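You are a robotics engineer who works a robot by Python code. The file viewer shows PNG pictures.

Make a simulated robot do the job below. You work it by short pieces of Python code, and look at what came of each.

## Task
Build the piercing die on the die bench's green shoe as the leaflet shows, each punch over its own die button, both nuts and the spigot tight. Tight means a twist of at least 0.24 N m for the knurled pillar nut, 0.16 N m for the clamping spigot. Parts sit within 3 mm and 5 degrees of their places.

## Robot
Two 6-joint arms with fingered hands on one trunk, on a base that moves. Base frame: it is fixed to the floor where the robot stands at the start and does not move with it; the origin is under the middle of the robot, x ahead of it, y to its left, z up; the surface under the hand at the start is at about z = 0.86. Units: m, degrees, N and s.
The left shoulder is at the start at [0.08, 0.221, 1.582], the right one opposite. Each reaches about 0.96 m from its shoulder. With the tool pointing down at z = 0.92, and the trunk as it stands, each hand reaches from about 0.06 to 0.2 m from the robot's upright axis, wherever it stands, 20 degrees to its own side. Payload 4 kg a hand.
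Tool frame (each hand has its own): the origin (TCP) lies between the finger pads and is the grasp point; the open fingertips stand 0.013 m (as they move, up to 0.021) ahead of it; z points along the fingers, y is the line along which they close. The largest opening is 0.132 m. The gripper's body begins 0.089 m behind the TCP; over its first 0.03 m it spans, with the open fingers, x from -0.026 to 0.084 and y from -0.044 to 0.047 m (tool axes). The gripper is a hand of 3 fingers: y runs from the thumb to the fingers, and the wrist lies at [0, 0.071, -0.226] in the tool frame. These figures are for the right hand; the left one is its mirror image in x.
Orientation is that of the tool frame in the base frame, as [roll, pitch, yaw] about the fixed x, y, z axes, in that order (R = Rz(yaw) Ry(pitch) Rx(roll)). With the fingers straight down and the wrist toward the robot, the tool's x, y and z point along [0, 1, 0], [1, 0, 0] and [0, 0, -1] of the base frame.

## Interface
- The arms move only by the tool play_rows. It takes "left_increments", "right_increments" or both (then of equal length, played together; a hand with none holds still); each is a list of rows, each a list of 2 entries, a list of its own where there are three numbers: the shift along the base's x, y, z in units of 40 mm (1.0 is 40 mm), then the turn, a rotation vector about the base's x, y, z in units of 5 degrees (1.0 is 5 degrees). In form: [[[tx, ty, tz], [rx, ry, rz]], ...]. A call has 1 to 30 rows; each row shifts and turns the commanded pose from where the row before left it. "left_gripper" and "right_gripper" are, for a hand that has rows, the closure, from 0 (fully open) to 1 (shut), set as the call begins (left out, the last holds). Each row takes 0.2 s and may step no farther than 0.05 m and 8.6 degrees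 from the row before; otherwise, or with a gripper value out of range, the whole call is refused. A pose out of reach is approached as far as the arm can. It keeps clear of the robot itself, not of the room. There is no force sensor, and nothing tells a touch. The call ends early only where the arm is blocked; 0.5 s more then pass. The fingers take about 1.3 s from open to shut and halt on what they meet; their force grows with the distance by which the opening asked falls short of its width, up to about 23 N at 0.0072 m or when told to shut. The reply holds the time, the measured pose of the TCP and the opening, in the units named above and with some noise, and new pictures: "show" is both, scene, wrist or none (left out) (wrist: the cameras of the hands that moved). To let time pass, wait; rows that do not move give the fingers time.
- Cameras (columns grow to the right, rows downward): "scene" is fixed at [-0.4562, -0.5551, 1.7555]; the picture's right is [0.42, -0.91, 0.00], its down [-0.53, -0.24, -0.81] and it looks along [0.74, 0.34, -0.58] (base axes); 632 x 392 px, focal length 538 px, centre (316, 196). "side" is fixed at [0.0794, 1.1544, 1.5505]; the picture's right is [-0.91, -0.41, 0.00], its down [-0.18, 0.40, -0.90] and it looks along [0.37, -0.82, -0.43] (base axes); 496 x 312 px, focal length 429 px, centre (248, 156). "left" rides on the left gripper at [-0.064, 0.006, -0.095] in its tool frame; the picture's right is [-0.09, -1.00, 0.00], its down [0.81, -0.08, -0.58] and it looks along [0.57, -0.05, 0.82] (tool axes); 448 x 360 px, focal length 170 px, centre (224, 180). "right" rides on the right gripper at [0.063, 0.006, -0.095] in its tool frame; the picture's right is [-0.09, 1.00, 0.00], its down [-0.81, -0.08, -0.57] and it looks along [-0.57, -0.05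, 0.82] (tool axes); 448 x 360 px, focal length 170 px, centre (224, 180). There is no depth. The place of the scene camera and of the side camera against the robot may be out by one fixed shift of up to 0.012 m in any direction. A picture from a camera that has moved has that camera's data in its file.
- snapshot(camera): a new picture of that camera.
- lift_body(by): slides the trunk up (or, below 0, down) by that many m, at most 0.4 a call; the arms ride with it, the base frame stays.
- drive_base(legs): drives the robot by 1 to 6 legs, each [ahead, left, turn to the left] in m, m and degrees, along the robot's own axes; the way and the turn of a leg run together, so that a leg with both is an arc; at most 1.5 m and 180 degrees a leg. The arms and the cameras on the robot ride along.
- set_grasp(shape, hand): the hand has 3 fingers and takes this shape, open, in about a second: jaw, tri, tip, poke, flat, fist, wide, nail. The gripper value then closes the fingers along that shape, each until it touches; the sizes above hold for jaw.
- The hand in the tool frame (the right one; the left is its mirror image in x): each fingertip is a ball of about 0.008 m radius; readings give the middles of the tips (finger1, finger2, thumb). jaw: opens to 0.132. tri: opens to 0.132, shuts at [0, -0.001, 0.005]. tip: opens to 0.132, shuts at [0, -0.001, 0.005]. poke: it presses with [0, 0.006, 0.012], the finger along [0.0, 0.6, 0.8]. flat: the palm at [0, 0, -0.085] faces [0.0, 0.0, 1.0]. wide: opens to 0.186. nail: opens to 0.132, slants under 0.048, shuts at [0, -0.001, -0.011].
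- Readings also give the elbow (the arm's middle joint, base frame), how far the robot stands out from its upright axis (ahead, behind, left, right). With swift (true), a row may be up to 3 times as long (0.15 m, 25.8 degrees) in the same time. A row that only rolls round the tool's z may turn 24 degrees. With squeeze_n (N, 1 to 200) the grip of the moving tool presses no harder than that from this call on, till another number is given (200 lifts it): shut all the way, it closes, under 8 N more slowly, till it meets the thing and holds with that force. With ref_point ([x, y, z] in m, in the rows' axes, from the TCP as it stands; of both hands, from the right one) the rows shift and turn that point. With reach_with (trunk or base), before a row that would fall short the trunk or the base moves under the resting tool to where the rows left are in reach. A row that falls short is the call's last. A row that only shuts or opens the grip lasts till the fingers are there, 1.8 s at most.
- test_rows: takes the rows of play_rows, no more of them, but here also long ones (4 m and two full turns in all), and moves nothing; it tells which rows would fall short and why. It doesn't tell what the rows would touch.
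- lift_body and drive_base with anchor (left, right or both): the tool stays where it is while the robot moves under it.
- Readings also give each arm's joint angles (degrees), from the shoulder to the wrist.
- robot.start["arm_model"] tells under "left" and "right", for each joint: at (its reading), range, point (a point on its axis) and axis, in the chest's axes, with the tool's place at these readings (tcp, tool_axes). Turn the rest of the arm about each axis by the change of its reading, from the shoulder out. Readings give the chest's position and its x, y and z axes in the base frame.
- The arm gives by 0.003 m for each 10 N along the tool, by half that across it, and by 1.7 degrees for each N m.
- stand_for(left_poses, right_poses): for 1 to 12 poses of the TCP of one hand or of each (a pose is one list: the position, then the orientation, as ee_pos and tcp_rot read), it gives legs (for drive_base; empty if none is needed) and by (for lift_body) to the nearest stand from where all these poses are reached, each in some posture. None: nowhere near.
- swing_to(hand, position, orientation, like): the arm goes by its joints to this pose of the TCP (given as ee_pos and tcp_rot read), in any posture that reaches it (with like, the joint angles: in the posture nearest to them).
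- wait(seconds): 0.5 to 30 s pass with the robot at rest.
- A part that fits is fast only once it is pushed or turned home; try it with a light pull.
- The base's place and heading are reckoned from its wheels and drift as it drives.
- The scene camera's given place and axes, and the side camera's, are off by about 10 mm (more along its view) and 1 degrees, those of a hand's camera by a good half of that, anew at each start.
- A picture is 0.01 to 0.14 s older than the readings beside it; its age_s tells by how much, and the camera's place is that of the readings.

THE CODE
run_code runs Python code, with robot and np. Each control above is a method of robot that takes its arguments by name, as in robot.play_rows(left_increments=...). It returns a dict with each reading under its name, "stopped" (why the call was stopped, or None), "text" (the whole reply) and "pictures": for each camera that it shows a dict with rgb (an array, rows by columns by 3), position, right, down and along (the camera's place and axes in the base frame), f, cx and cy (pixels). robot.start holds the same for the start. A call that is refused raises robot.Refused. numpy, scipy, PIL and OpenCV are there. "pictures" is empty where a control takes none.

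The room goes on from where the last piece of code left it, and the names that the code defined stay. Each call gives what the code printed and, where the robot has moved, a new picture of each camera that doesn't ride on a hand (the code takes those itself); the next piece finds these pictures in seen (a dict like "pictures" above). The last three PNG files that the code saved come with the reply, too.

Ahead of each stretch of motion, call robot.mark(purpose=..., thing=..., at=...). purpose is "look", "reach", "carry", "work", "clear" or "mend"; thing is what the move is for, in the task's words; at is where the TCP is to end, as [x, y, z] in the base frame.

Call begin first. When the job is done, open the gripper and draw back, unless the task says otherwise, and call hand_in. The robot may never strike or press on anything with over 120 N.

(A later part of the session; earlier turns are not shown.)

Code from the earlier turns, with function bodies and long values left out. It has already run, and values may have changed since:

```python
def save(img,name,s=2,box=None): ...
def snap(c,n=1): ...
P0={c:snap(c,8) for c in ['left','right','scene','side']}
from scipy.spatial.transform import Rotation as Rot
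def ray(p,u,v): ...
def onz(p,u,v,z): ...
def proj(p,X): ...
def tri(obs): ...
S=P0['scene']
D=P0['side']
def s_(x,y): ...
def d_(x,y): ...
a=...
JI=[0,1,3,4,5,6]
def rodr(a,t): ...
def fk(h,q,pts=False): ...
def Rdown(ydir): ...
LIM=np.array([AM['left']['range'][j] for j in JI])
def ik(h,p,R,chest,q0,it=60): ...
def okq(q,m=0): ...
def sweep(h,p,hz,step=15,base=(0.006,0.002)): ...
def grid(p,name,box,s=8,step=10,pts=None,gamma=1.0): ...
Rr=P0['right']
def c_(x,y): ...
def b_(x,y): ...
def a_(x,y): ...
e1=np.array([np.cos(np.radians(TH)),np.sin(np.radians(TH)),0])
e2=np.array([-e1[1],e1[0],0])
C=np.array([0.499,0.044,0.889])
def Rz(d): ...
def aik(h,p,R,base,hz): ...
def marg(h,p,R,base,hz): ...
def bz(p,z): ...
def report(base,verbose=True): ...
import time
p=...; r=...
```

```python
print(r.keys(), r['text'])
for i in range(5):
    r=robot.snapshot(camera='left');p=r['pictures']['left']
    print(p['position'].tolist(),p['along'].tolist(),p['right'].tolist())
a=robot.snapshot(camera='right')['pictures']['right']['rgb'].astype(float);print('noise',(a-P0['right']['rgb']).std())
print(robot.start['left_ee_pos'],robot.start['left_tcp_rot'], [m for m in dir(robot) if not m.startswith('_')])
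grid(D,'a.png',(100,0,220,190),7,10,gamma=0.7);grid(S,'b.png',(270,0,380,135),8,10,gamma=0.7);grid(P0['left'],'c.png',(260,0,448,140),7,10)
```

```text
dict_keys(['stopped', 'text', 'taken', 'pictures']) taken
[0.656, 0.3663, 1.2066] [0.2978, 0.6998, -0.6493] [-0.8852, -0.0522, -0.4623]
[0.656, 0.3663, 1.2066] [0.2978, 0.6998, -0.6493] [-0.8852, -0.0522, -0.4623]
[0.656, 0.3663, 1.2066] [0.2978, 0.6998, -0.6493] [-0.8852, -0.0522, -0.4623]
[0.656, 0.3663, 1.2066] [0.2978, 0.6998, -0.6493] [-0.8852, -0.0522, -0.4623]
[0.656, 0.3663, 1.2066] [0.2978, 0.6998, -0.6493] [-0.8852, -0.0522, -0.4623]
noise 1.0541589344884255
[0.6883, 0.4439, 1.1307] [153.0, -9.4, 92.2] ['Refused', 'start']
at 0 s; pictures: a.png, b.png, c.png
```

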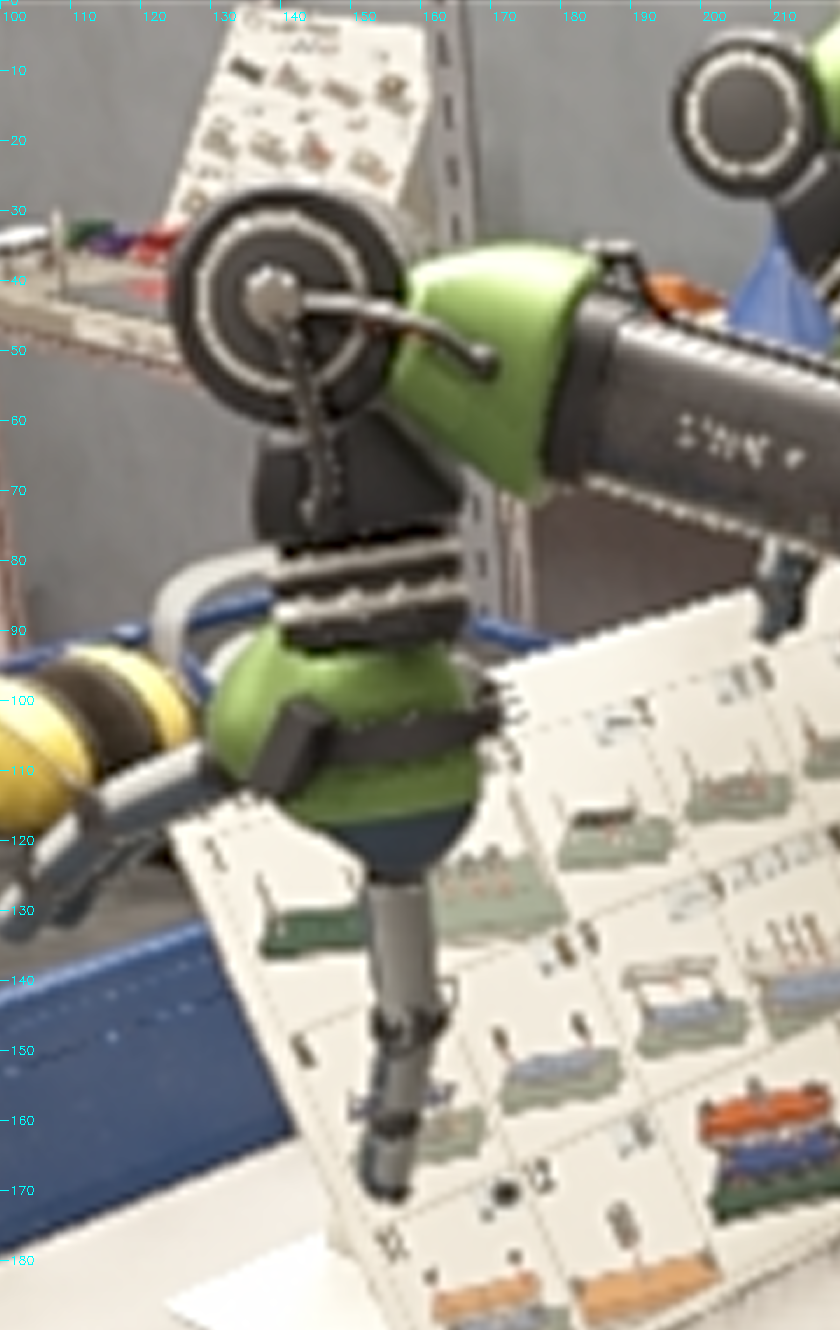

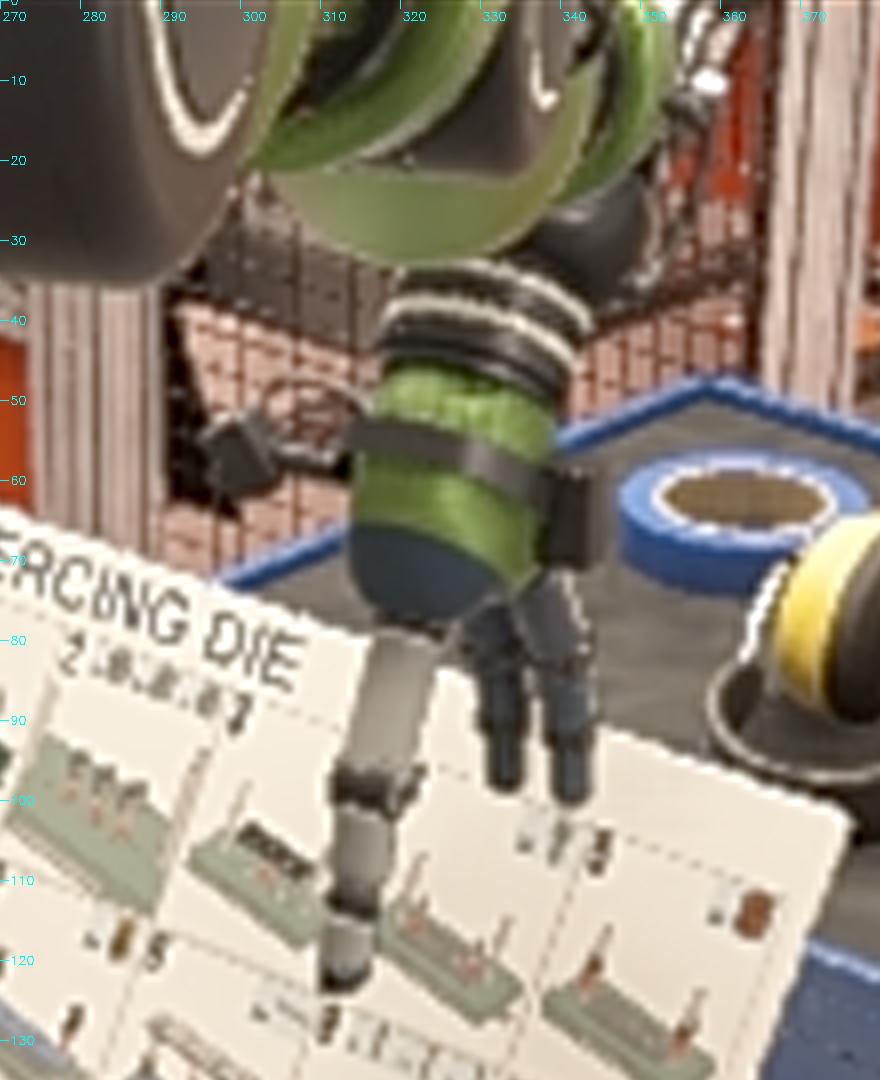

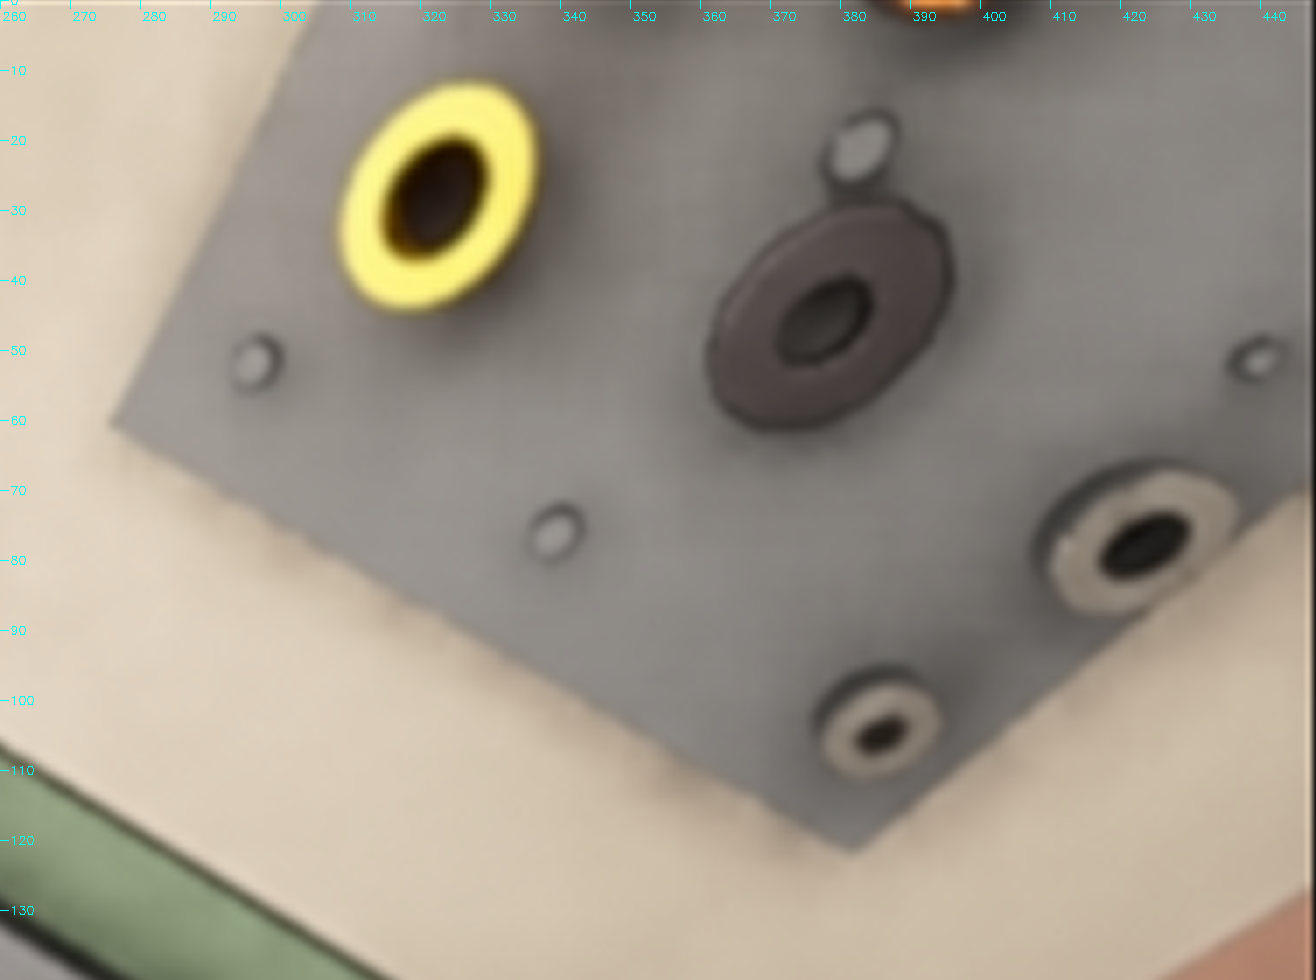

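```python
def eul(r): return Rot.from_euler('xyz',r,degrees=True).as_matrix()
ST=dict(robot.start)
def pose(h,st=None):
    st=st or ST
    return np.array(st[h+'_ee_pos'],float),eul(st[h+'_tcp_rot'])
def ydir(R): return np.degrees(np.arctan2(R[1,1],R[0,1]))
def qnow(h): return np.array([ST[h+'_joint angles'][j] for j in JI])
def chest(): return np.array(ST['chest position']),np.array(ST['chest axes']).T
def fkb(h,q):
    c,A=chest();T,R=fk(h,q);return c+A@T,A@R
def ikb(h,p,R,dz=0):
    c,A=chest();c=c+[0,0,dz]
    pl=A.T@(np.array(p)-c);Rl=A.T@R
    q=aik(h,pl+np.array([0.0036,0.0028,0]),Rl,(0,0,0),0.0)
    return q
CMD={h:pose(h) for h in ('left','right')}
CMD['right']=(CMD['right'][0],Rdown(0))
MOUNTS={'left':[],'right':[]}
def camR(p): return np.stack([p['right'],p['down'],p['along']],1)
for h in MOUNTS:
    p,R=pose(h);c=P0[h];MOUNTS[h].append((R.T@(c['position']-p),R.T@camR(c)));print(h,MOUNTS[h][0])
def slerp(R0,R1,s): return Rot.from_rotvec(s*Rot.from_matrix(R1@R0.T).as_rotvec()).as_matrix()@R0
def rows_from(h,poses,start=None):
    p,R=start or CMD[h];rows=[]
    for p1,R1 in poses:
        rows.append([((p1-p)/0.04).tolist(),(np.degrees(Rot.from_matrix(R1@R.T).as_rotvec())/5).tolist()]);p,R=p1,R1
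    return rows
def retime(dense,v=0.045,w=7.8,n=None,nmin=2):
    """dense list of poses (first = present) -> eased rows"""
    d=[0]
    for (a,A),(b,B) in zip(dense[:-1],dense[1:]):
        d.append(d[-1]+max(np.linalg.norm(b-a)/v,np.degrees(Rot.from_matrix(B@A.T).magnitude())/w)+1e-9)
    d=np.array(d);L=d[-1]
    if n is None: n=max(nmin,int(np.ceil(L+1.7)))
    wts=np.minimum(1,np.minimum(np.arange(1,n+1),np.arange(n,0,-1))/2.7)
    s=np.cumsum(wts)/wts.sum()*L
    out=[]
    for x in s:
        i=min(max(np.searchsorted(d,x),1),len(d)-1);t=np.clip((x-d[i-1])/(d[i]-d[i-1]),0,1)
        out.append((dense[i-1][0]*(1-t)+dense[i][0]*t,slerp(dense[i-1][1],dense[i][1],t)))
    return out
def jpath(h,p1,R1,n=60,start=None):
    p0,R0=start or CMD[h];q0=ikb(h,p0,R0);q1=ikb(h,p1,R1)
    a0=fkb(h,q0);a1=fkb(h,q1);out=[]
    for s in np.linspace(0,1,n):
        p,R=fkb(h,q0+(q1-q0)*s)
        p=p+(1-s)*(p0-a0[0])+s*(np.array(p1)-a1[0])
        R=slerp(R0@a0[1].T,R1@a1[1].T,s)@R
        out.append((p,R))
    return out
def spline(way,n=80,rad=0.03):
    """polyline of poses with rounded corners"""
    P=[np.array(w[0],float) for w in way];Rs=[w[1] for w in way]
    seg=[max(np.linalg.norm(b-a),np.degrees(Rot.from_matrix(B@A.T).magnitude())*0.002,1e-6) for a,b,A,B in zip(P[:-1],P[1:],Rs[:-1],Rs[1:])]
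    def at(i,t): return P[i]*(1-t)+P[i+1]*t,slerp(Rs[i],Rs[i+1],t)
    out=[]
    for i in range(len(seg)):
        t0=0 if i==0 else min(rad/seg[i],0.45);t1=1 if i==len(seg)-1 else 1-min(rad/seg[i],0.45)
        out+=[at(i,t) for t in np.linspace(t0,t1,12)]
        if i<len(seg)-1:
            a=at(i,t1);b=at(i+1,min(rad/seg[i+1],0.45))
            for t in np.linspace(0,1,10)[1:-1]:
                out.append(((1-t)**2*a[0]+2*t*(1-t)*P[i+1]+t*t*b[0],slerp(slerp(a[1],Rs[i+1],t),slerp(Rs[i+1],b[1],t),t)))
    return out
def check(h,poses,dz=0,pr=False):
    worst=99
    for p,R in poses:
        q=ikb(h,p,R,dz)
        m=-50 if q is None else np.minimum(q-LIM[:,0],LIM[:,1]-q).min()
        worst=min(worst,m)
        if pr:print(p,round(ydir(R)),'tilt',round(np.degrees(np.arccos(-R[2,2])),1),None if q is None else np.round(q))
    return worst
print('leaf TR',tri([(S,220+1253/8,50+425/8),(D,120+815/8,75+45/8)]),'TL',tri([(S,220+328/8,50+78/8),(D,120+35/8,75+345/8)]))
pr=retime(jpath('right',[0.62,-0.38,1.12],Rdown(148)));pl=retime(jpath('left',[0.56,0.42,1.09],Rdown(140)),n=len(pr))
print(check('right',pr,pr=True));print(check('left',pl,pr=True))
```

```text
left (array([-0.0629,  0.0082, -0.0938]), array([[-0.0934,  0.8145,  0.5726],
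       [-0.9956, -0.0773, -0.0527],
       [ 0.0012, -0.575 ,  0.8182]]))
right (array([ 0.0634,  0.0065, -0.0967]), array([[-0.0914, -0.8148, -0.5725],
       [ 0.9958, -0.0752, -0.0521],
       [-0.0007, -0.5748,  0.8183]]))
leaf TR (array([ 0.7731, -0.1666,  1.1325]), [array([-0.1,  0.3]), array([-0.1, -0.2])]) TL (array([0.8832, 0.2429, 1.1285]), [array([-1. ,  5.1]), array([-2.3, -4.9])])
Traceback (most recent call last):
  File "code14", line 75, in <module>
    pr=retime(jpath('right',[0.62,-0.38,1.12],Rdown(148)));pl=retime(jpath('left',[0.56,0.42,1.09],Rdown(140)),n=len(pr))
              ~~~~~^^^^^^^^^^^^^^^^^^^^^^^^^^^^^^^^^^^^^^
  File "code14", line 45, in jpath
    a0=fkb(h,q0);a1=fkb(h,q1);out=[]
  File "code14", line 11, in fkb
    c,A=chest();T,R=fk(h,q);return c+A@T,A@R
                    ~~^^^^^
  File "code4", line 13, in fk
    Rj=rodr(a,np.radians(q[k]-m['at'][j]))
                         ~^^^
TypeError: 'NoneType' object is not subscriptable
at 0 s; pictures: none, as the robot has not moved
```

```python
def jpath(h,p1,R1,n=60,start=None):
    p0,R0=start or CMD[h];q0=qnow(h) if start is None else ikb(h,p0,R0);q1=ikb(h,p1,R1)
    a0=fkb(h,q0);a1=fkb(h,q1);out=[]
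    for s in np.linspace(0,1,n):
        p,R=fkb(h,q0+(q1-q0)*s)
        p=p+(1-s)*(p0-a0[0])+s*(np.array(p1)-a1[0])
        R=slerp(R0@a0[1].T,R1@a1[1].T,s)@R
        out.append((p,R))
    return out
# leaflet plane
LA=np.array([0.626,-0.124,0.865]);LT=np.array([0.773,-0.167,1.1325]);Lu=(LT-LA)/np.linalg.norm(LT-LA);Ln=np.cross(Lu,e2);Ln/=np.linalg.norm(Ln)
def dleaf(X):
    d=X-LA;a=np.clip(d@Lu,0,np.linalg.norm(LT-LA));b=np.clip(d@e2,0,0.425);return np.linalg.norm(d-a*Lu-b*e2)
def handpts(h,w=0.132):
    s=1 if h=='right' else -1;y=w/2+0.008
    return [(np.array(a),r) for a,r in [([0.012,y,0.005],.009),([-0.012,y,0.005],.009),([0,-y,0.005],.009),([0.012,max(y,0.035),-0.035],.012),([-0.012,max(y,0.035),-0.035],.012),([0,-max(y,0.035),-0.035],.012),([0,0.02,-0.11],.03),([0,-0.02,-0.11],.03),([s*0.068,0.006,-0.103],.02),([0,0.03,-0.17],.04),([0,0.071,-0.226],.055)]]
def clear_leaf(h,poses,w=0.132): return min(dleaf(p+R@a)-r for p,R in poses for a,r in handpts(h,w))
pr=retime(jpath('right',[0.62,-0.38,1.12],Rdown(148)));pl=retime(jpath('left',[0.56,0.42,1.09],Rdown(140)),n=len(pr))
print(check('right',pr,pr=True),clear_leaf('right',pr));print(check('left',pl,pr=True),clear_leaf('left',pl))
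```

```text
[ 0.686  -0.0637  1.1255] 2 tilt 2.1 None
[ 0.6974 -0.0648  1.1206] 5 tilt 6.5 None
[ 0.7113 -0.0672  1.1156] 10 tilt 12.0 None
[ 0.7233 -0.0706  1.1121] 15 tilt 17.1 None
[ 0.7331 -0.0751  1.1099] 20 tilt 21.8 None
[ 0.7406 -0.0809  1.1088] 26 tilt 26.1 [  -7.   60.   21.    4. -103.  -27.]
[ 0.7458 -0.0879  1.1084] 32 tilt 29.8 [  -6.   57.   27.    4. -102.  -34.]
[ 0.7486 -0.0962  1.1085] 39 tilt 32.9 [  -5.   54.   32.    3. -101.  -42.]
[ 0.7492 -0.1059  1.1087] 47 tilt 35.4 [ -3.  52.  37.   2. -99. -50.]
[ 0.7476 -0.1169  1.1089] 55 tilt 37.3 [ -2.  49.  41.   1. -98. -58.]
[ 0.744  -0.1294  1.1089] 65 tilt 38.4 [ -1.  47.  45.  -0. -96. -66.]
[ 0.7387 -0.1433  1.1086] 74 tilt 38.8 [  0.  45.  49.  -1. -94. -75.]
[ 0.7318 -0.1586  1.108 ] 84 tilt 38.4 [  2.  42.  53.  -2. -93. -83.]
[ 0.7236 -0.1753  1.1071] 93 tilt 37.3 [  3.  40.  57.  -3. -91. -91.]
[ 0.7143 -0.1935  1.1059] 101 tilt 35.5 [  4.  38.  61.  -4. -89. -99.]
[ 0.7042 -0.213   1.1048] 109 tilt 33.0 [   5.   36.   65.   -5.  -87. -107.]
[ 0.6935 -0.2337  1.1039] 116 tilt 29.9 [   7.   34.   69.   -6.  -86. -115.]
[ 0.6823 -0.2557  1.1034] 122 tilt 26.2 [   8.   31.   73.   -7.  -84. -123.]
[ 0.6707 -0.2787  1.1038] 128 tilt 21.9 [   9.   29.   77.   -8.  -82. -131.]
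[ 0.6588 -0.3025  1.1052] 133 tilt 17.2 [  10.   27.   81.   -9.  -81. -139.]
[ 0.6466 -0.3271  1.1081] 138 tilt 12.0 [  12.   25.   85.  -10.  -79. -147.]
[ 0.6342 -0.3521  1.1127] 143 tilt 6.5 [  13.   23.   89.  -11.  -77. -154.]
[ 0.6248 -0.3707  1.1173] 146 tilt 2.1 [  14.   21.   92.  -11.  -76. -160.]
code14:72: RuntimeWarning: invalid value encountered in arccos
  if pr:print(p,round(ydir(R)),'tilt',round(np.degrees(np.arccos(-R[2,2])),1),None if q is None else np.round(q))
[ 0.62 -0.38  1.12] 148 tilt nan [  14.   20.   93.  -12.  -75. -163.]
-50 -0.00873731915826042
[0.6886 0.4465 1.1303] 0 tilt 29.4 [  18.   37.   68.  -13. -114.  -17.]
[0.6888 0.4517 1.1295] 4 tilt 31.1 [  18.   37.   69.  -11. -114.  -12.]
[0.688  0.4585 1.1285] 11 tilt 33.2 [  19.   36.   70.   -9. -113.   -6.]
[0.6861 0.465  1.1274] 18 tilt 34.9 [  20.   35.   71.   -6. -111.    1.]
[0.6832 0.471  1.1262] 25 tilt 36.2 [  20.   34.   72.   -4. -110.    7.]
[0.6792 0.4765 1.1248] 33 tilt 37.2 [  21.   33.   73.   -2. -109.   13.]
[0.6743 0.4813 1.1231] 41 tilt 37.8 [  21.   32.   74.    1. -108.   20.]
[0.6686 0.4853 1.1211] 49 tilt 38.0 [  22.   31.   75.    3. -107.   26.]
[0.6622 0.4885 1.1189] 57 tilt 37.8 [  22.   30.   76.    5. -106.   32.]
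[0.6551 0.4908 1.1163] 64 tilt 37.2 [  23.   30.   77.    8. -105.   38.]
[0.6476 0.492  1.1135] 72 tilt 36.3 [  23.   29.   78.   10. -104.   45.]
[0.6397 0.4922 1.1105] 79 tilt 35.0 [  24.   28.   79.   12. -103.   51.]
[0.6316 0.4912 1.1073] 86 tilt 33.3 [  24.   27.   81.   15. -102.   57.]
[0.6234 0.489  1.1041] 92 tilt 31.3 [  25.   26.   82.   17. -101.   63.]
[0.6152 0.4857 1.1008] 98 tilt 28.9 [  26.   25.   83.   19. -100.   69.]
[0.607  0.4813 1.0978] 104 tilt 26.3 [ 26.  24.  84.  21. -99.  75.]
[0.5991 0.4756 1.0949] 109 tilt 23.3 [ 27.  24.  85.  24. -98.  81.]
[0.5915 0.4689 1.0925] 115 tilt 20.1 [ 27.  23.  86.  26. -97.  87.]
[0.5843 0.4611 1.0905] 120 tilt 16.6 [ 28.  22.  87.  28. -96.  93.]
[0.5776 0.4523 1.0891] 125 tilt 12.9 [ 28.  21.  88.  30. -95.  99.]
[0.5713 0.4427 1.0885] 130 tilt 8.9 [ 29.  20.  89.  32. -95. 105.]
[0.5656 0.4323 1.0887] 135 tilt 4.8 [ 29.  20.  90.  35. -94. 111.]
[0.5618 0.4242 1.0894] 138 tilt 1.5 [ 30.  19.  90.  36. -93. 115.]
[0.56 0.42 1.09] 140 tilt nan [ 30.  19.  91.  37. -92. 118.]
0.6684486393236284 0.21923415786184605
at 0 s; pictures: none, as the robot has not moved
```

```python
def tiltR(h,p,yd,t):
    sh=np.array([0.08,0.221 if h=='left' else -0.221]);r=np.array(p[:2])-sh;r/=np.linalg.norm(r)
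    return Rot.from_rotvec(np.radians(t)*np.array([r[1],-r[0],0])).as_matrix()@Rdown(yd)
def tiltpath(h,P,Y,lim=-109,dz=0):
    T=[]
    for p,y in zip(P,Y):
        for t in np.arange(0,50,1.):
            q=ikb(h,p,tiltR(h,p,y,t),dz)
            if q is not None and q[4]>=lim and q[2]>18:break
        T.append(t)
    T=np.array(T);T[0]=0;T[-1]=0
    from scipy.ndimage import maximum_filter1d,gaussian_filter1d
    Ts=gaussian_filter1d(maximum_filter1d(T,5),2,mode='nearest');n=len(T)
    ramp=np.minimum(1,np.minimum(np.arange(n),np.arange(n)[::-1])/5)
    Ts*=ramp
    return [(np.array(p),tiltR(h,p,y,t)) for p,y,t in zip(P,Y,Ts)]
def bez(pts,n=50):
    pts=np.array(pts,float);out=[]
    for s in np.linspace(0,1,n):
        a=pts.copy()
        while len(a)>1:a=a[:-1]*(1-s)+a[1:]*s
        out.append(a[0])
    return np.array(out)
def tilt(R): return np.degrees(np.arccos(np.clip(-R[2,2],-1,1)))
dr1=tiltpath('right',bez([CMD['right'][0],[0.64,-0.05,1.135],[0.58,-0.03,1.12]],30),np.linspace(0,85,30))
pr=retime(dr1)
dl1=spline([CMD['left'],(np.array([0.60,0.40,1.06]),tiltR('left',[0.6,0.4],85,12))])
pl=retime(dl1,n=len(pr))
print(check('right',pr,pr=True),clear_leaf('right',pr));print(check('left',pl,pr=True),clear_leaf('left',pl))
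print(robot.test_rows(left_increments=rows_from('left',pl),right_increments=rows_from('right',pr))['text'])
```

```text
[ 0.6791 -0.063   1.1285] 1 tilt 2.7 [ -13.   58.   28.    9. -123.   15.]
[ 0.6774 -0.0624  1.1288] 3 tilt 8.2 [ -14.   50.   46.    9. -126.   13.]
[ 0.675  -0.0616  1.1291] 5 tilt 15.5 [ -14.   42.   60.    7. -126.   11.]
[ 0.6726 -0.0608  1.1294] 7 tilt 22.9 [ -14.   36.   71.    5. -124.    8.]
[ 0.6702 -0.06    1.1297] 9 tilt 30.3 [ -15.   31.   79.    4. -120.    5.]
[ 0.6677 -0.0592  1.1299] 12 tilt 37.7 [ -15.   26.   86.    2. -114.    3.]
[ 0.6644 -0.0581  1.1301] 16 tilt 44.0 [ -16.   21.   91.   -0. -109.   -0.]
[ 0.6561 -0.0554  1.1304] 27 tilt 44.0 [ -17.   20.   93.   -5. -109.   -7.]
[ 0.6475 -0.0525  1.1303] 37 tilt 44.0 [ -19.   19.   95.  -10. -109.  -13.]
[ 0.6385 -0.0495  1.1299] 47 tilt 43.7 [ -20.   17.   96.  -15. -108.  -19.]
[ 0.6292 -0.0464  1.129 ] 56 tilt 42.8 [ -22.   16.   98.  -20. -108.  -25.]
[ 0.6197 -0.0432  1.1279] 63 tilt 41.4 [ -23.   15.   99.  -24. -107.  -32.]
[ 0.61   -0.04    1.1264] 70 tilt 39.4 [ -25.   15.   99.  -28. -107.  -39.]
[ 0.6003 -0.0368  1.1246] 76 tilt 36.8 [ -26.   14.  100.  -32. -106.  -45.]
[ 0.5967 -0.0356  1.1238] 77 tilt 29.5 [ -26.   18.   96.  -34. -111.  -51.]
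[ 0.5931 -0.0344  1.1231] 78 tilt 22.2 [ -27.   21.   92.  -35. -116.  -58.]
[ 0.5892 -0.0331  1.1222] 79 tilt 15.0 [ -27.   25.   87.  -37. -119.  -64.]
[ 0.585  -0.0317  1.1212] 82 tilt 7.9 [ -27.   28.   81.  -39. -121.  -69.]
[ 0.5817 -0.0306  1.1204] 84 tilt 2.6 [ -27.   31.   77.  -40. -123.  -74.]
[ 0.58 -0.03  1.12] 85 tilt nan [ -27.   32.   75.  -41. -123.  -76.]
-11.278368296772925 0.027293223992749832
[0.6865 0.443  1.1293] -1 tilt 28.2 [  18.   38.   67.  -13. -115.  -17.]
[0.6829 0.4412 1.1264] 3 tilt 27.6 [  18.   37.   67.  -11. -116.  -14.]
[0.6781 0.4388 1.1225] 9 tilt 26.8 [  18.   37.   67.   -8. -117.   -9.]
[0.6732 0.4364 1.1186] 14 tilt 26.0 [  19.   37.   67.   -5. -118.   -4.]
[0.6684 0.434  1.1147] 19 tilt 25.1 [  19.   37.   67.   -2. -119.    1.]
[0.6635 0.4316 1.1109] 24 tilt 24.2 [  19.   36.   68.    1. -120.    6.]
[0.6587 0.4292 1.107 ] 29 tilt 23.3 [  20.   36.   68.    4. -120.   10.]
[0.6538 0.4268 1.1031] 34 tilt 22.4 [  20.   35.   68.    7. -120.   15.]
[0.649  0.4244 1.0992] 39 tilt 21.4 [  21.   34.   69.   10. -120.   20.]
[0.6442 0.422  1.0954] 44 tilt 20.4 [  21.   34.   69.   13. -120.   25.]
[0.6393 0.4195 1.0915] 49 tilt 19.4 [  22.   33.   70.   16. -119.   30.]
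[0.6345 0.4171 1.0876] 53 tilt 18.4 [  22.   32.   70.   19. -118.   35.]
[0.6296 0.4147 1.0837] 58 tilt 17.5 [  23.   31.   71.   22. -117.   39.]
[0.6248 0.4123 1.0798] 63 tilt 16.5 [  23.   31.   72.   25. -116.   44.]
[0.6199 0.4099 1.076 ] 67 tilt 15.5 [  24.   30.   72.   28. -115.   48.]
[0.6151 0.4075 1.0721] 72 tilt 14.6 [  24.   29.   73.   30. -114.   52.]
[0.6102 0.4051 1.0682] 76 tilt 13.7 [  25.   27.   74.   33. -112.   57.]
[0.6054 0.4027 1.0643] 81 tilt 12.8 [  25.   26.   75.   35. -111.   61.]
[0.6018 0.4009 1.0614] 84 tilt 12.3 [  26.   25.   76.   36. -109.   64.]
[0.6  0.4  1.06] 85 tilt 12.0 [  26.   25.   76.   37. -109.   65.]
-4.945372801297836 0.21598988660774496
left hand would fall short: row 2, 3, 4, 5, 6, 7, 8, 9, 11, 14 (row 2: joint 5 at its end (1 is at the shoulder); short by 0.005 m and 4.0 degrees; another posture of the arm reaches the last pose; with reach_with the robot looks for a place from which the rows are in reach)
right hand would fall short: row 2, 3, 4, 5, 6, 7, 8, 9, 10, 11, 13, 15, 16, 17, 18, 19 (row 2: joint 3 at its end (1 is at the shoulder); short by 0.003 m and 6.0 degrees; no clear posture reaches the last pose from here; it does with the base -0.071 m ahead and 0.071 to the left; it does with the tool turned by [19.0, -23.0, 0.0] degrees about the base axes; with reach_with the robot looks for a place from which the rows are in reach)
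left fingertips at the last pose, as now bent (base frame): [[0.619, 0.472, 1.066], [0.595, 0.474, 1.061], [0.595, 0.325, 1.051]]
right fingertips at the last pose, as now bent (base frame): [[0.57, 0.044, 1.117], [0.594, 0.041, 1.117], [0.569, -0.106, 1.118]]
at 0 s; pictures: scene, side
```

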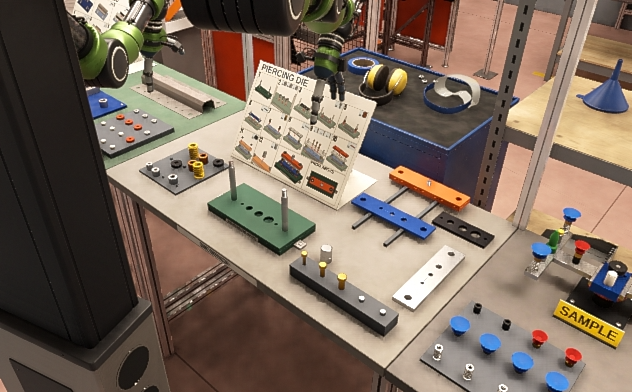

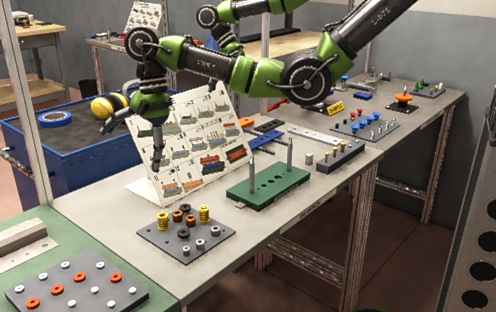

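```python
from scipy.optimize import minimize
PIL_=[C+0.095*e2,C-0.095*e2]
def dobs(X):
    d=dleaf(X)
    for a in PIL_:
        d=min(d,np.linalg.norm([X[0]-a[0],X[1]-a[1],max(0,X[2]-1.012)])-0.01)
    return min(d,X[2]-0.93)
def jopt(h,p1,R1,w=0.132,clr=0.035,extra=(),q1=None,start=None,n=50,tw=0.002):
    p0,R0=start or CMD[h];q0=qnow(h) if start is None else ikb(h,p0,R0)
    if q1 is None:q1=ikb(h,p1,R1)
    hp=handpts(h,w)+list(extra)
    def qs(x,m): 
        s=np.linspace(0,1,m)[:,None];return q0+(q1-q0)*s+4*s*(1-s)*x[:6]+10*s*(1-s)*(s-.5)*x[6:]
    def cost(x):
        Q=qs(x,12);F=[fkb(h,q) for q in Q];c=0
        for (a,A),(b,B) in zip(F[:-1],F[1:]):
            c+=11*(np.sum((b-a)**2)+0.02*(3-np.trace(B@A.T)))
        for q,(p,R) in zip(Q[1:-1],F[1:-1]):
            c+=30*max(0,clr-min(dobs(p+R@a)-r for a,r in hp))**2*10
            c+=1e-3*np.sum(np.maximum(0,3-np.minimum(q-LIM[:,0],LIM[:,1]-q))**2)+tw*(1+R[2,2])*10
        return c+2e-6*np.sum(x**2)
    r=minimize(cost,np.zeros(12),method='BFGS',options=dict(maxiter=40,eps=1e-3,gtol=1e-6))
    a0=fkb(h,q0);a1=fkb(h,q1);out=[]
    for s,q in zip(np.linspace(0,1,n),qs(r.x,n)):
        p,R=fkb(h,q)
        out.append((p+(1-s)*(p0-a0[0])+s*(np.array(p1)-a1[0]),slerp(R0@a0[1].T,R1@a1[1].T,s)@R))
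    print('min clear',min(dobs(p+R@a)-r_ for p,R in out for a,r_ in hp))
    return out
t0=time.time()
dr=jopt('right',[0.60,-0.38,1.11],Rdown(148),w=0.11);dl=jopt('left',[0.555,0.44,1.06],Rdown(150),w=0.1);print(time.time()-t0)
pr=retime(dr);pl=retime(dl,n=len(pr))
print(check('right',pr,pr=True));print(check('left',pl,pr=True))
print(robot.test_rows(left_increments=rows_from('left',pl),right_increments=rows_from('right',pr))['text'])
```

```text
min clear 0.02883707776980167
min clear 0.11599888584278518
5.139850854873657
[ 0.681  -0.062   1.1261] 3 tilt 1.0 None
[ 0.6828 -0.0599  1.1217] 8 tilt 3.3 None
[ 0.6848 -0.0589  1.1163] 15 tilt 6.2 None
[ 0.6862 -0.0605  1.1114] 22 tilt 9.0 None
[ 0.6872 -0.0651  1.1071] 29 tilt 11.5 None
[ 0.6875 -0.0734  1.1033] 36 tilt 13.9 None
[ 0.6871 -0.0859  1.1001] 43 tilt 16.1 None
[ 0.6858 -0.1032  1.0974] 50 tilt 18.1 None
[ 0.6831 -0.1258  1.0954] 57 tilt 19.8 [  -7.   56.   27.  -14. -109.  -59.]
[ 0.6785 -0.1537  1.094 ] 65 tilt 21.2 [  -5.   52.   34.  -17. -109.  -70.]
[ 0.671  -0.1863  1.0934] 72 tilt 22.2 [  -2.   49.   41.  -19. -108.  -81.]
[ 0.6606 -0.2215  1.0935] 80 tilt 22.7 [   1.   45.   49.  -21. -107.  -92.]
[ 0.6477 -0.2561  1.0941] 88 tilt 22.4 [   4.   40.   57.  -22. -105. -102.]
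[ 0.6339 -0.2873  1.0949] 96 tilt 21.5 [   7.   37.   64.  -23. -102. -112.]
[ 0.6208 -0.3136  1.0959] 104 tilt 19.9 [   9.   33.   70.  -23.  -99. -121.]
[ 0.6098 -0.3348  1.0971] 112 tilt 17.7 [  11.   30.   76.  -22.  -96. -130.]
[ 0.6016 -0.3512  1.0985] 120 tilt 15.0 [  12.   27.   81.  -20.  -92. -137.]
[ 0.5965 -0.3636  1.1003] 127 tilt 11.9 [  13.   24.   86.  -19.  -88. -144.]
[ 0.5945 -0.3723  1.1026] 134 tilt 8.5 [  14.   22.   90.  -16.  -84. -151.]
[ 0.5956 -0.3776  1.1056] 141 tilt 4.6 [  15.   19.   93.  -14.  -80. -157.]
[ 0.5982 -0.3795  1.1084] 146 tilt 1.5 [  15.   18.   95.  -12.  -77. -161.]
[ 0.6  -0.38  1.11] 148 tilt nan [  15.   17.   96.  -11.  -75. -164.]
-50
[0.6871 0.4443 1.1266] 0 tilt 29.0 [  18.   37.   68.  -12. -114.  -16.]
[0.6844 0.4451 1.1192] 6 tilt 30.0 [  18.   36.   68.   -9. -114.  -11.]
[0.6801 0.4462 1.1109] 15 tilt 30.9 [  19.   35.   69.   -5. -113.   -3.]
[0.6752 0.4472 1.1043] 23 tilt 31.3 [  19.   34.   70.   -2. -112.    5.]
[0.6697 0.448  1.0991] 32 tilt 31.4 [  20.   33.   71.    2. -112.   12.]
[0.6636 0.4487 1.095 ] 40 tilt 31.0 [  20.   32.   72.    5. -111.   20.]
[0.6569 0.4491 1.0919] 49 tilt 30.2 [  21.   31.   73.    9. -111.   27.]
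[0.6499 0.4491 1.0896] 57 tilt 29.1 [  21.   30.   74.   12. -110.   35.]
[0.6425 0.4489 1.0879] 64 tilt 27.7 [  22.   29.   75.   15. -109.   42.]
[0.6347 0.4484 1.0867] 72 tilt 26.0 [  23.   29.   76.   18. -108.   49.]
[0.6268 0.4475 1.0858] 79 tilt 24.1 [  23.   28.   77.   21. -107.   57.]
[0.6188 0.4464 1.085 ] 87 tilt 22.0 [  24.   27.   78.   23. -106.   64.]
[0.6107 0.445  1.0843] 94 tilt 19.7 [  24.   26.   79.   26. -105.   71.]
[0.6027 0.4436 1.0834] 101 tilt 17.3 [  25.   25.   80.   28. -103.   78.]
[0.595  0.4421 1.0821] 107 tilt 14.9 [  26.   25.   82.   29. -102.   85.]
[0.5875 0.4407 1.0804] 114 tilt 12.4 [ 27.  24.  83.  31. -99.  91.]
[0.5804 0.4395 1.078 ] 121 tilt 9.9 [ 28.  22.  84.  32. -97.  98.]
[0.5737 0.4386 1.0749] 128 tilt 7.4 [ 28.  21.  85.  33. -94. 104.]
[0.5673 0.4383 1.071 ] 135 tilt 4.9 [ 29.  20.  86.  34. -91. 110.]
[0.5614 0.4386 1.0663] 142 tilt 2.5 [ 30.  19.  87.  34. -88. 115.]
[0.5571 0.4394 1.0622] 147 tilt 0.6 [ 31.  18.  88.  35. -86. 119.]
[0.555 0.44  1.06 ] 150 tilt nan [ 32.  17.  88.  35. -84. 121.]
0.6179928025825348
every row is in reach
left fingertips at the last pose, as now bent (base frame): [[0.497, 0.486, 1.057], [0.485, 0.466, 1.057], [0.62, 0.402, 1.058]]
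right fingertips at the last pose, as now bent (base frame): [[0.527, -0.353, 1.107], [0.539, -0.332, 1.107], [0.659, -0.421, 1.108]]
at 0 s; pictures: scene, side
```

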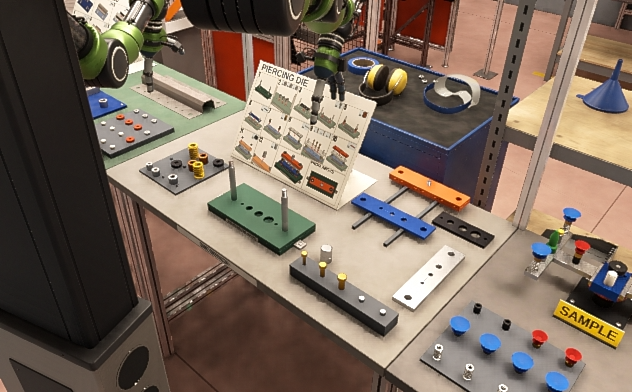

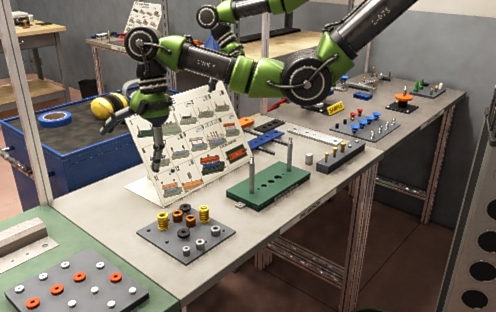

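```python
V=[]   # all hand-camera views
LOG=[]
def upd(r):
    global ST
    ST={k:v for k,v in r.items() if k!='pictures'};LOG.append(ST)
    if r.get('stopped'):print('STOPPED:',r['stopped'])
def view(h,n=3,tag=''):
    p=snap(h,n);p['h']=h;p['st']=ST;p['cmd']=CMD[h];p['tag']=tag;p['i']=len(V);V.append(p)
    a,A=pose(h);MOUNTS[h].append((A.T@(p['position']-a),A.T@camR(p)))
    return p
def rep(h):
    p,R=pose(h);c,Rc=CMD[h]
    print(h,'t=%.1f'%ST['time'],'pos',p,'err mm',np.round((p-c)*1e3,1),'deg',np.round(np.degrees(Rot.from_matrix(R@Rc.T).as_rotvec()),2),'w',ST[h+'_grip_width'],'q',qnow(h),'chest z',ST['chest position'][2])
def play(left=None,right=None,lg=None,rg=None,**kw):
    a={}
    for h,ps,g in(('left',left,lg),('right',right,rg)):
        if ps is not None:
            a[h+'_increments']=rows_from(h,ps)
            if g is not None:a[h+'_gripper']=float(g)
    r=robot.play_rows(**a,**kw);upd(r)
    for h,ps in(('left',left),('right',right)):
        if ps is not None: CMD[h]=ps[-1];rep(h)
    return r
def G(w): return float(np.clip(1-w/0.132,0,1))
for h in('left','right'):
    p=P0[h];p['h']=h;p['st']=dict(robot.start);p['cmd']=CMD[h];p['tag']='start';p['i']=len(V);V.append(p)
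k=24
pr=retime(dr[:k]);pl=retime(dl[:k],n=len(pr));print(len(pr))
robot.mark(purpose='reach',thing='small die button',at=[0.56,0.45,0.90])
r=play(pl,pr,G(0.09),G(0.09));print(r['text'])
a=view('left');b=view('right');save(a,'a.png',2.5);save(b,'b.png',2.5);print(MOUNTS)
```

```text
12
left t=4.0 pos [0.6326 0.4481 1.089 ] err mm [0.7 0.  2.7] deg [-0.17  0.07  0.05] w 0.0898 q [  22.9   27.7   77.9   19.1 -109.    52.2] chest z 1.5827
right t=4.0 pos [ 0.6652 -0.1933  1.095 ] err mm [-4.2 -0.6  1.6] deg [-0.06  0.19  0.01] w 0.0904 q [  -1.2   45.3   48.1  -20.1 -110.7  -84.1] chest z 1.5827
time: 4.0
left_ee_pos: [0.6326, 0.4481, 1.089]
left_tcp_rot: [156.4, 9.0, 160.9]
left_grip_width: 0.0898
left_shape: jaw
left_fingertips: [[-0.0114, 0.0534, 0.0056], [0.0118, 0.0526, 0.0063], [0.0005, -0.0542, 0.0047]]
left_joint angles: [22.9, 27.7, 0.0, 77.9, 19.1, -109.0, 52.2]
left_elbow: [0.2694, 0.3006, 1.2674]
right_ee_pos: [0.6652, -0.1933, 1.095]
right_tcp_rot: [162.5, -14.2, 168.2]
right_grip_width: 0.0904
right_shape: jaw
right_fingertips: [[0.0121, 0.0524, 0.0059], [-0.0118, 0.0534, 0.0054], [-0.0004, -0.0541, 0.0035]]
right_joint angles: [-1.2, 45.3, 0.0, 48.1, -20.1, -110.7, -84.1]
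right_elbow: [0.3712, -0.217, 1.3466]
left joints allow a turn about the tool's z of: [10.0, -120.0]
right joints allow a turn about the tool's z of: [30.0, -90.0]
trunk travel left (down, up): [-0.835, 0.005]
robot x, y, heading: [0.0024, -0.0009, -0.3]
stands out: [0.77, 0.29, 0.514, 0.293]
chest position: [0.0063, 0.0007, 1.5827]
chest axes: [[1.0, 0.0, -0.0035], [0.0, 1.0, -0.0006], [0.0035, 0.0006, 1.0]]
{'left': [(array([-0.0629,  0.0082, -0.0938]), array([[-0.0934,  0.8145,  0.5726],
       [-0.9956, -0.0773, -0.0527],
       [ 0.0012, -0.575 ,  0.8182]])), (array([-0.0635,  0.0032, -0.0942]), array([[-0.0902,  0.8141,  0.5735],
       [-0.996 , -0.0749, -0.0502],
       [ 0.0021, -0.5757,  0.8176]]))], 'right': [(array([ 0.0634,  0.0065, -0.0967]), array([[-0.0914, -0.8148, -0.5725],
       [ 0.9958, -0.0752, -0.0521],
       [-0.0007, -0.5748,  0.8183]])), (array([ 0.0636,  0.0057, -0.0962]), array([[-0.0912, -0.8144, -0.5732],
       [ 0.9958, -0.075 , -0.0516],
       [-0.001 , -0.5756,  0.8178]]))]}
at 4 s; pictures: scene, side, a.png, b.png
```

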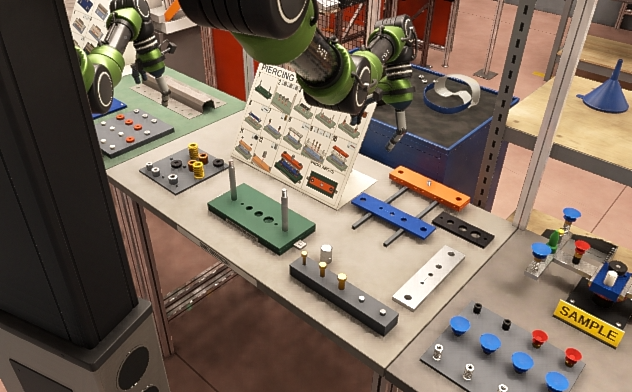

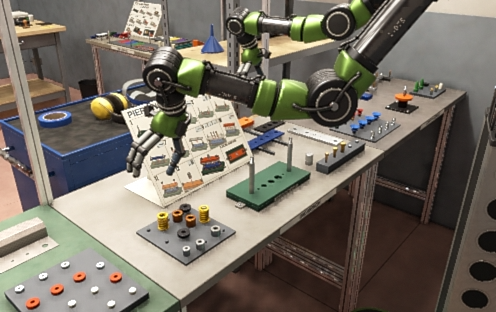

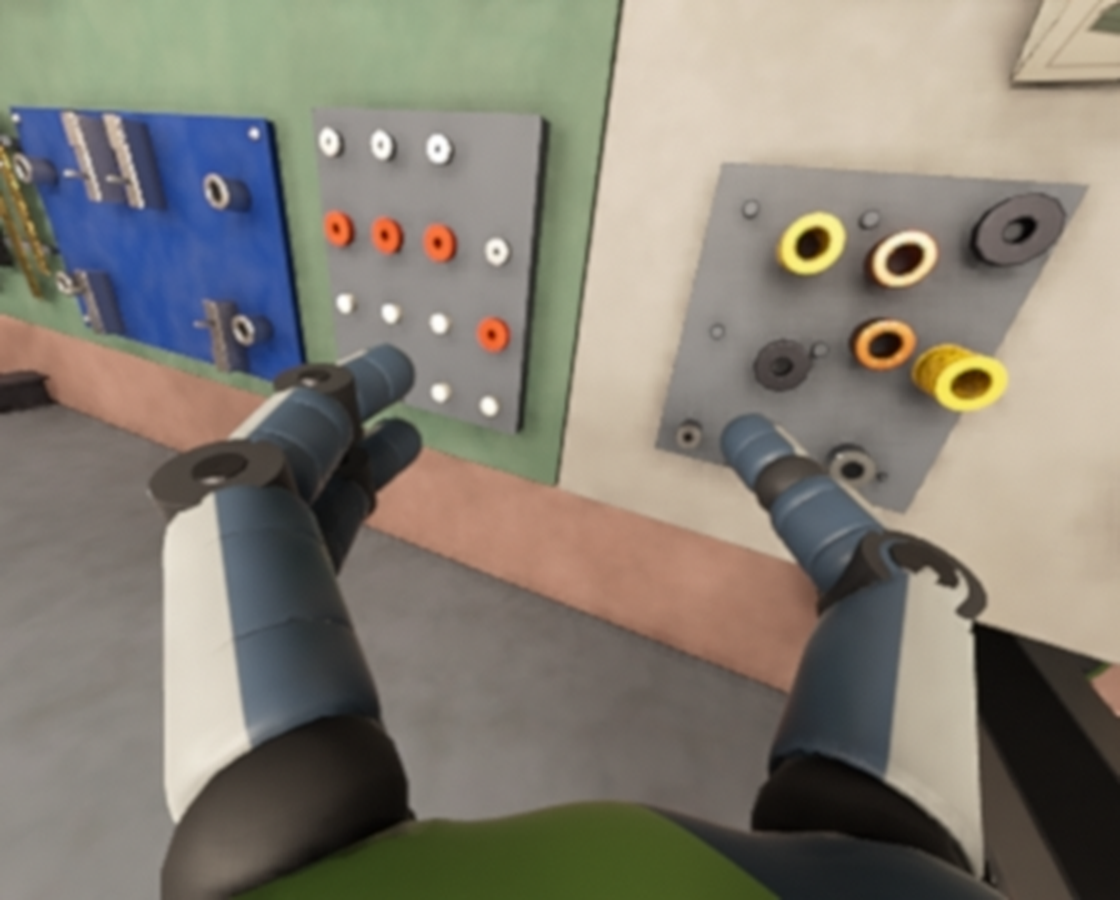

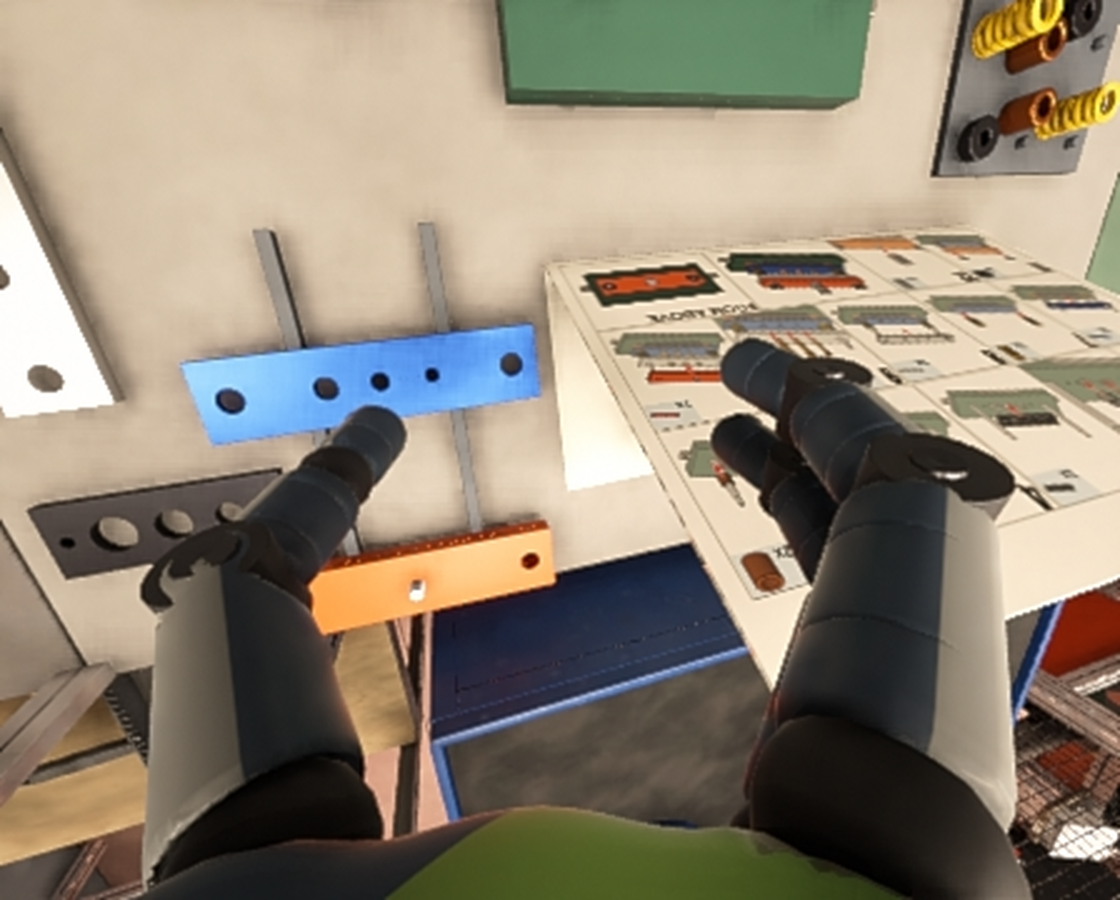

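```python
pr=retime(dr[k-1:]);pl=retime(dl[k-1:],n=len(pr));print(len(pr))
r=play(pl,pr,G(0.04),G(0.08));print(ST['left_fingertips'],ST['right_fingertips'],ST['stands out'])
a=view('left');b=view('right');save(a,'a.png',2.5);save(b,'b.png',2.5);print(MOUNTS['left'][-1][0],MOUNTS['right'][-1][0])
```

```text
12
left t=7.0 pos [0.5549 0.439  1.0629] err mm [-0.1 -1.   2.9] deg [-0.04  0.14 -0.1 ] w 0.0387 q [ 31.7  16.6  89.   34.7 -85.2 121.6] chest z 1.5823
right t=7.0 pos [ 0.5951 -0.3828  1.1126] err mm [-4.9 -2.8  2.6] deg [-0.01  0.36 -0.  ] w 0.0802 q [  15.3   16.4   97.9  -11.   -76.  -164.4] chest z 1.5823
[[-0.0117, 0.0284, 0.0055], [0.012, 0.0279, 0.0062], [0.0004, -0.0294, 0.0041]] [[0.0114, 0.0482, 0.0048], [-0.0117, 0.0482, 0.0054], [0.0, -0.0494, 0.0046]] [0.665, 0.29, 0.539, 0.459]
[-0.0621  0.0053 -0.0931] [ 0.0622  0.0049 -0.0947]
at 7 s; pictures: scene, side, a.png, b.png
```

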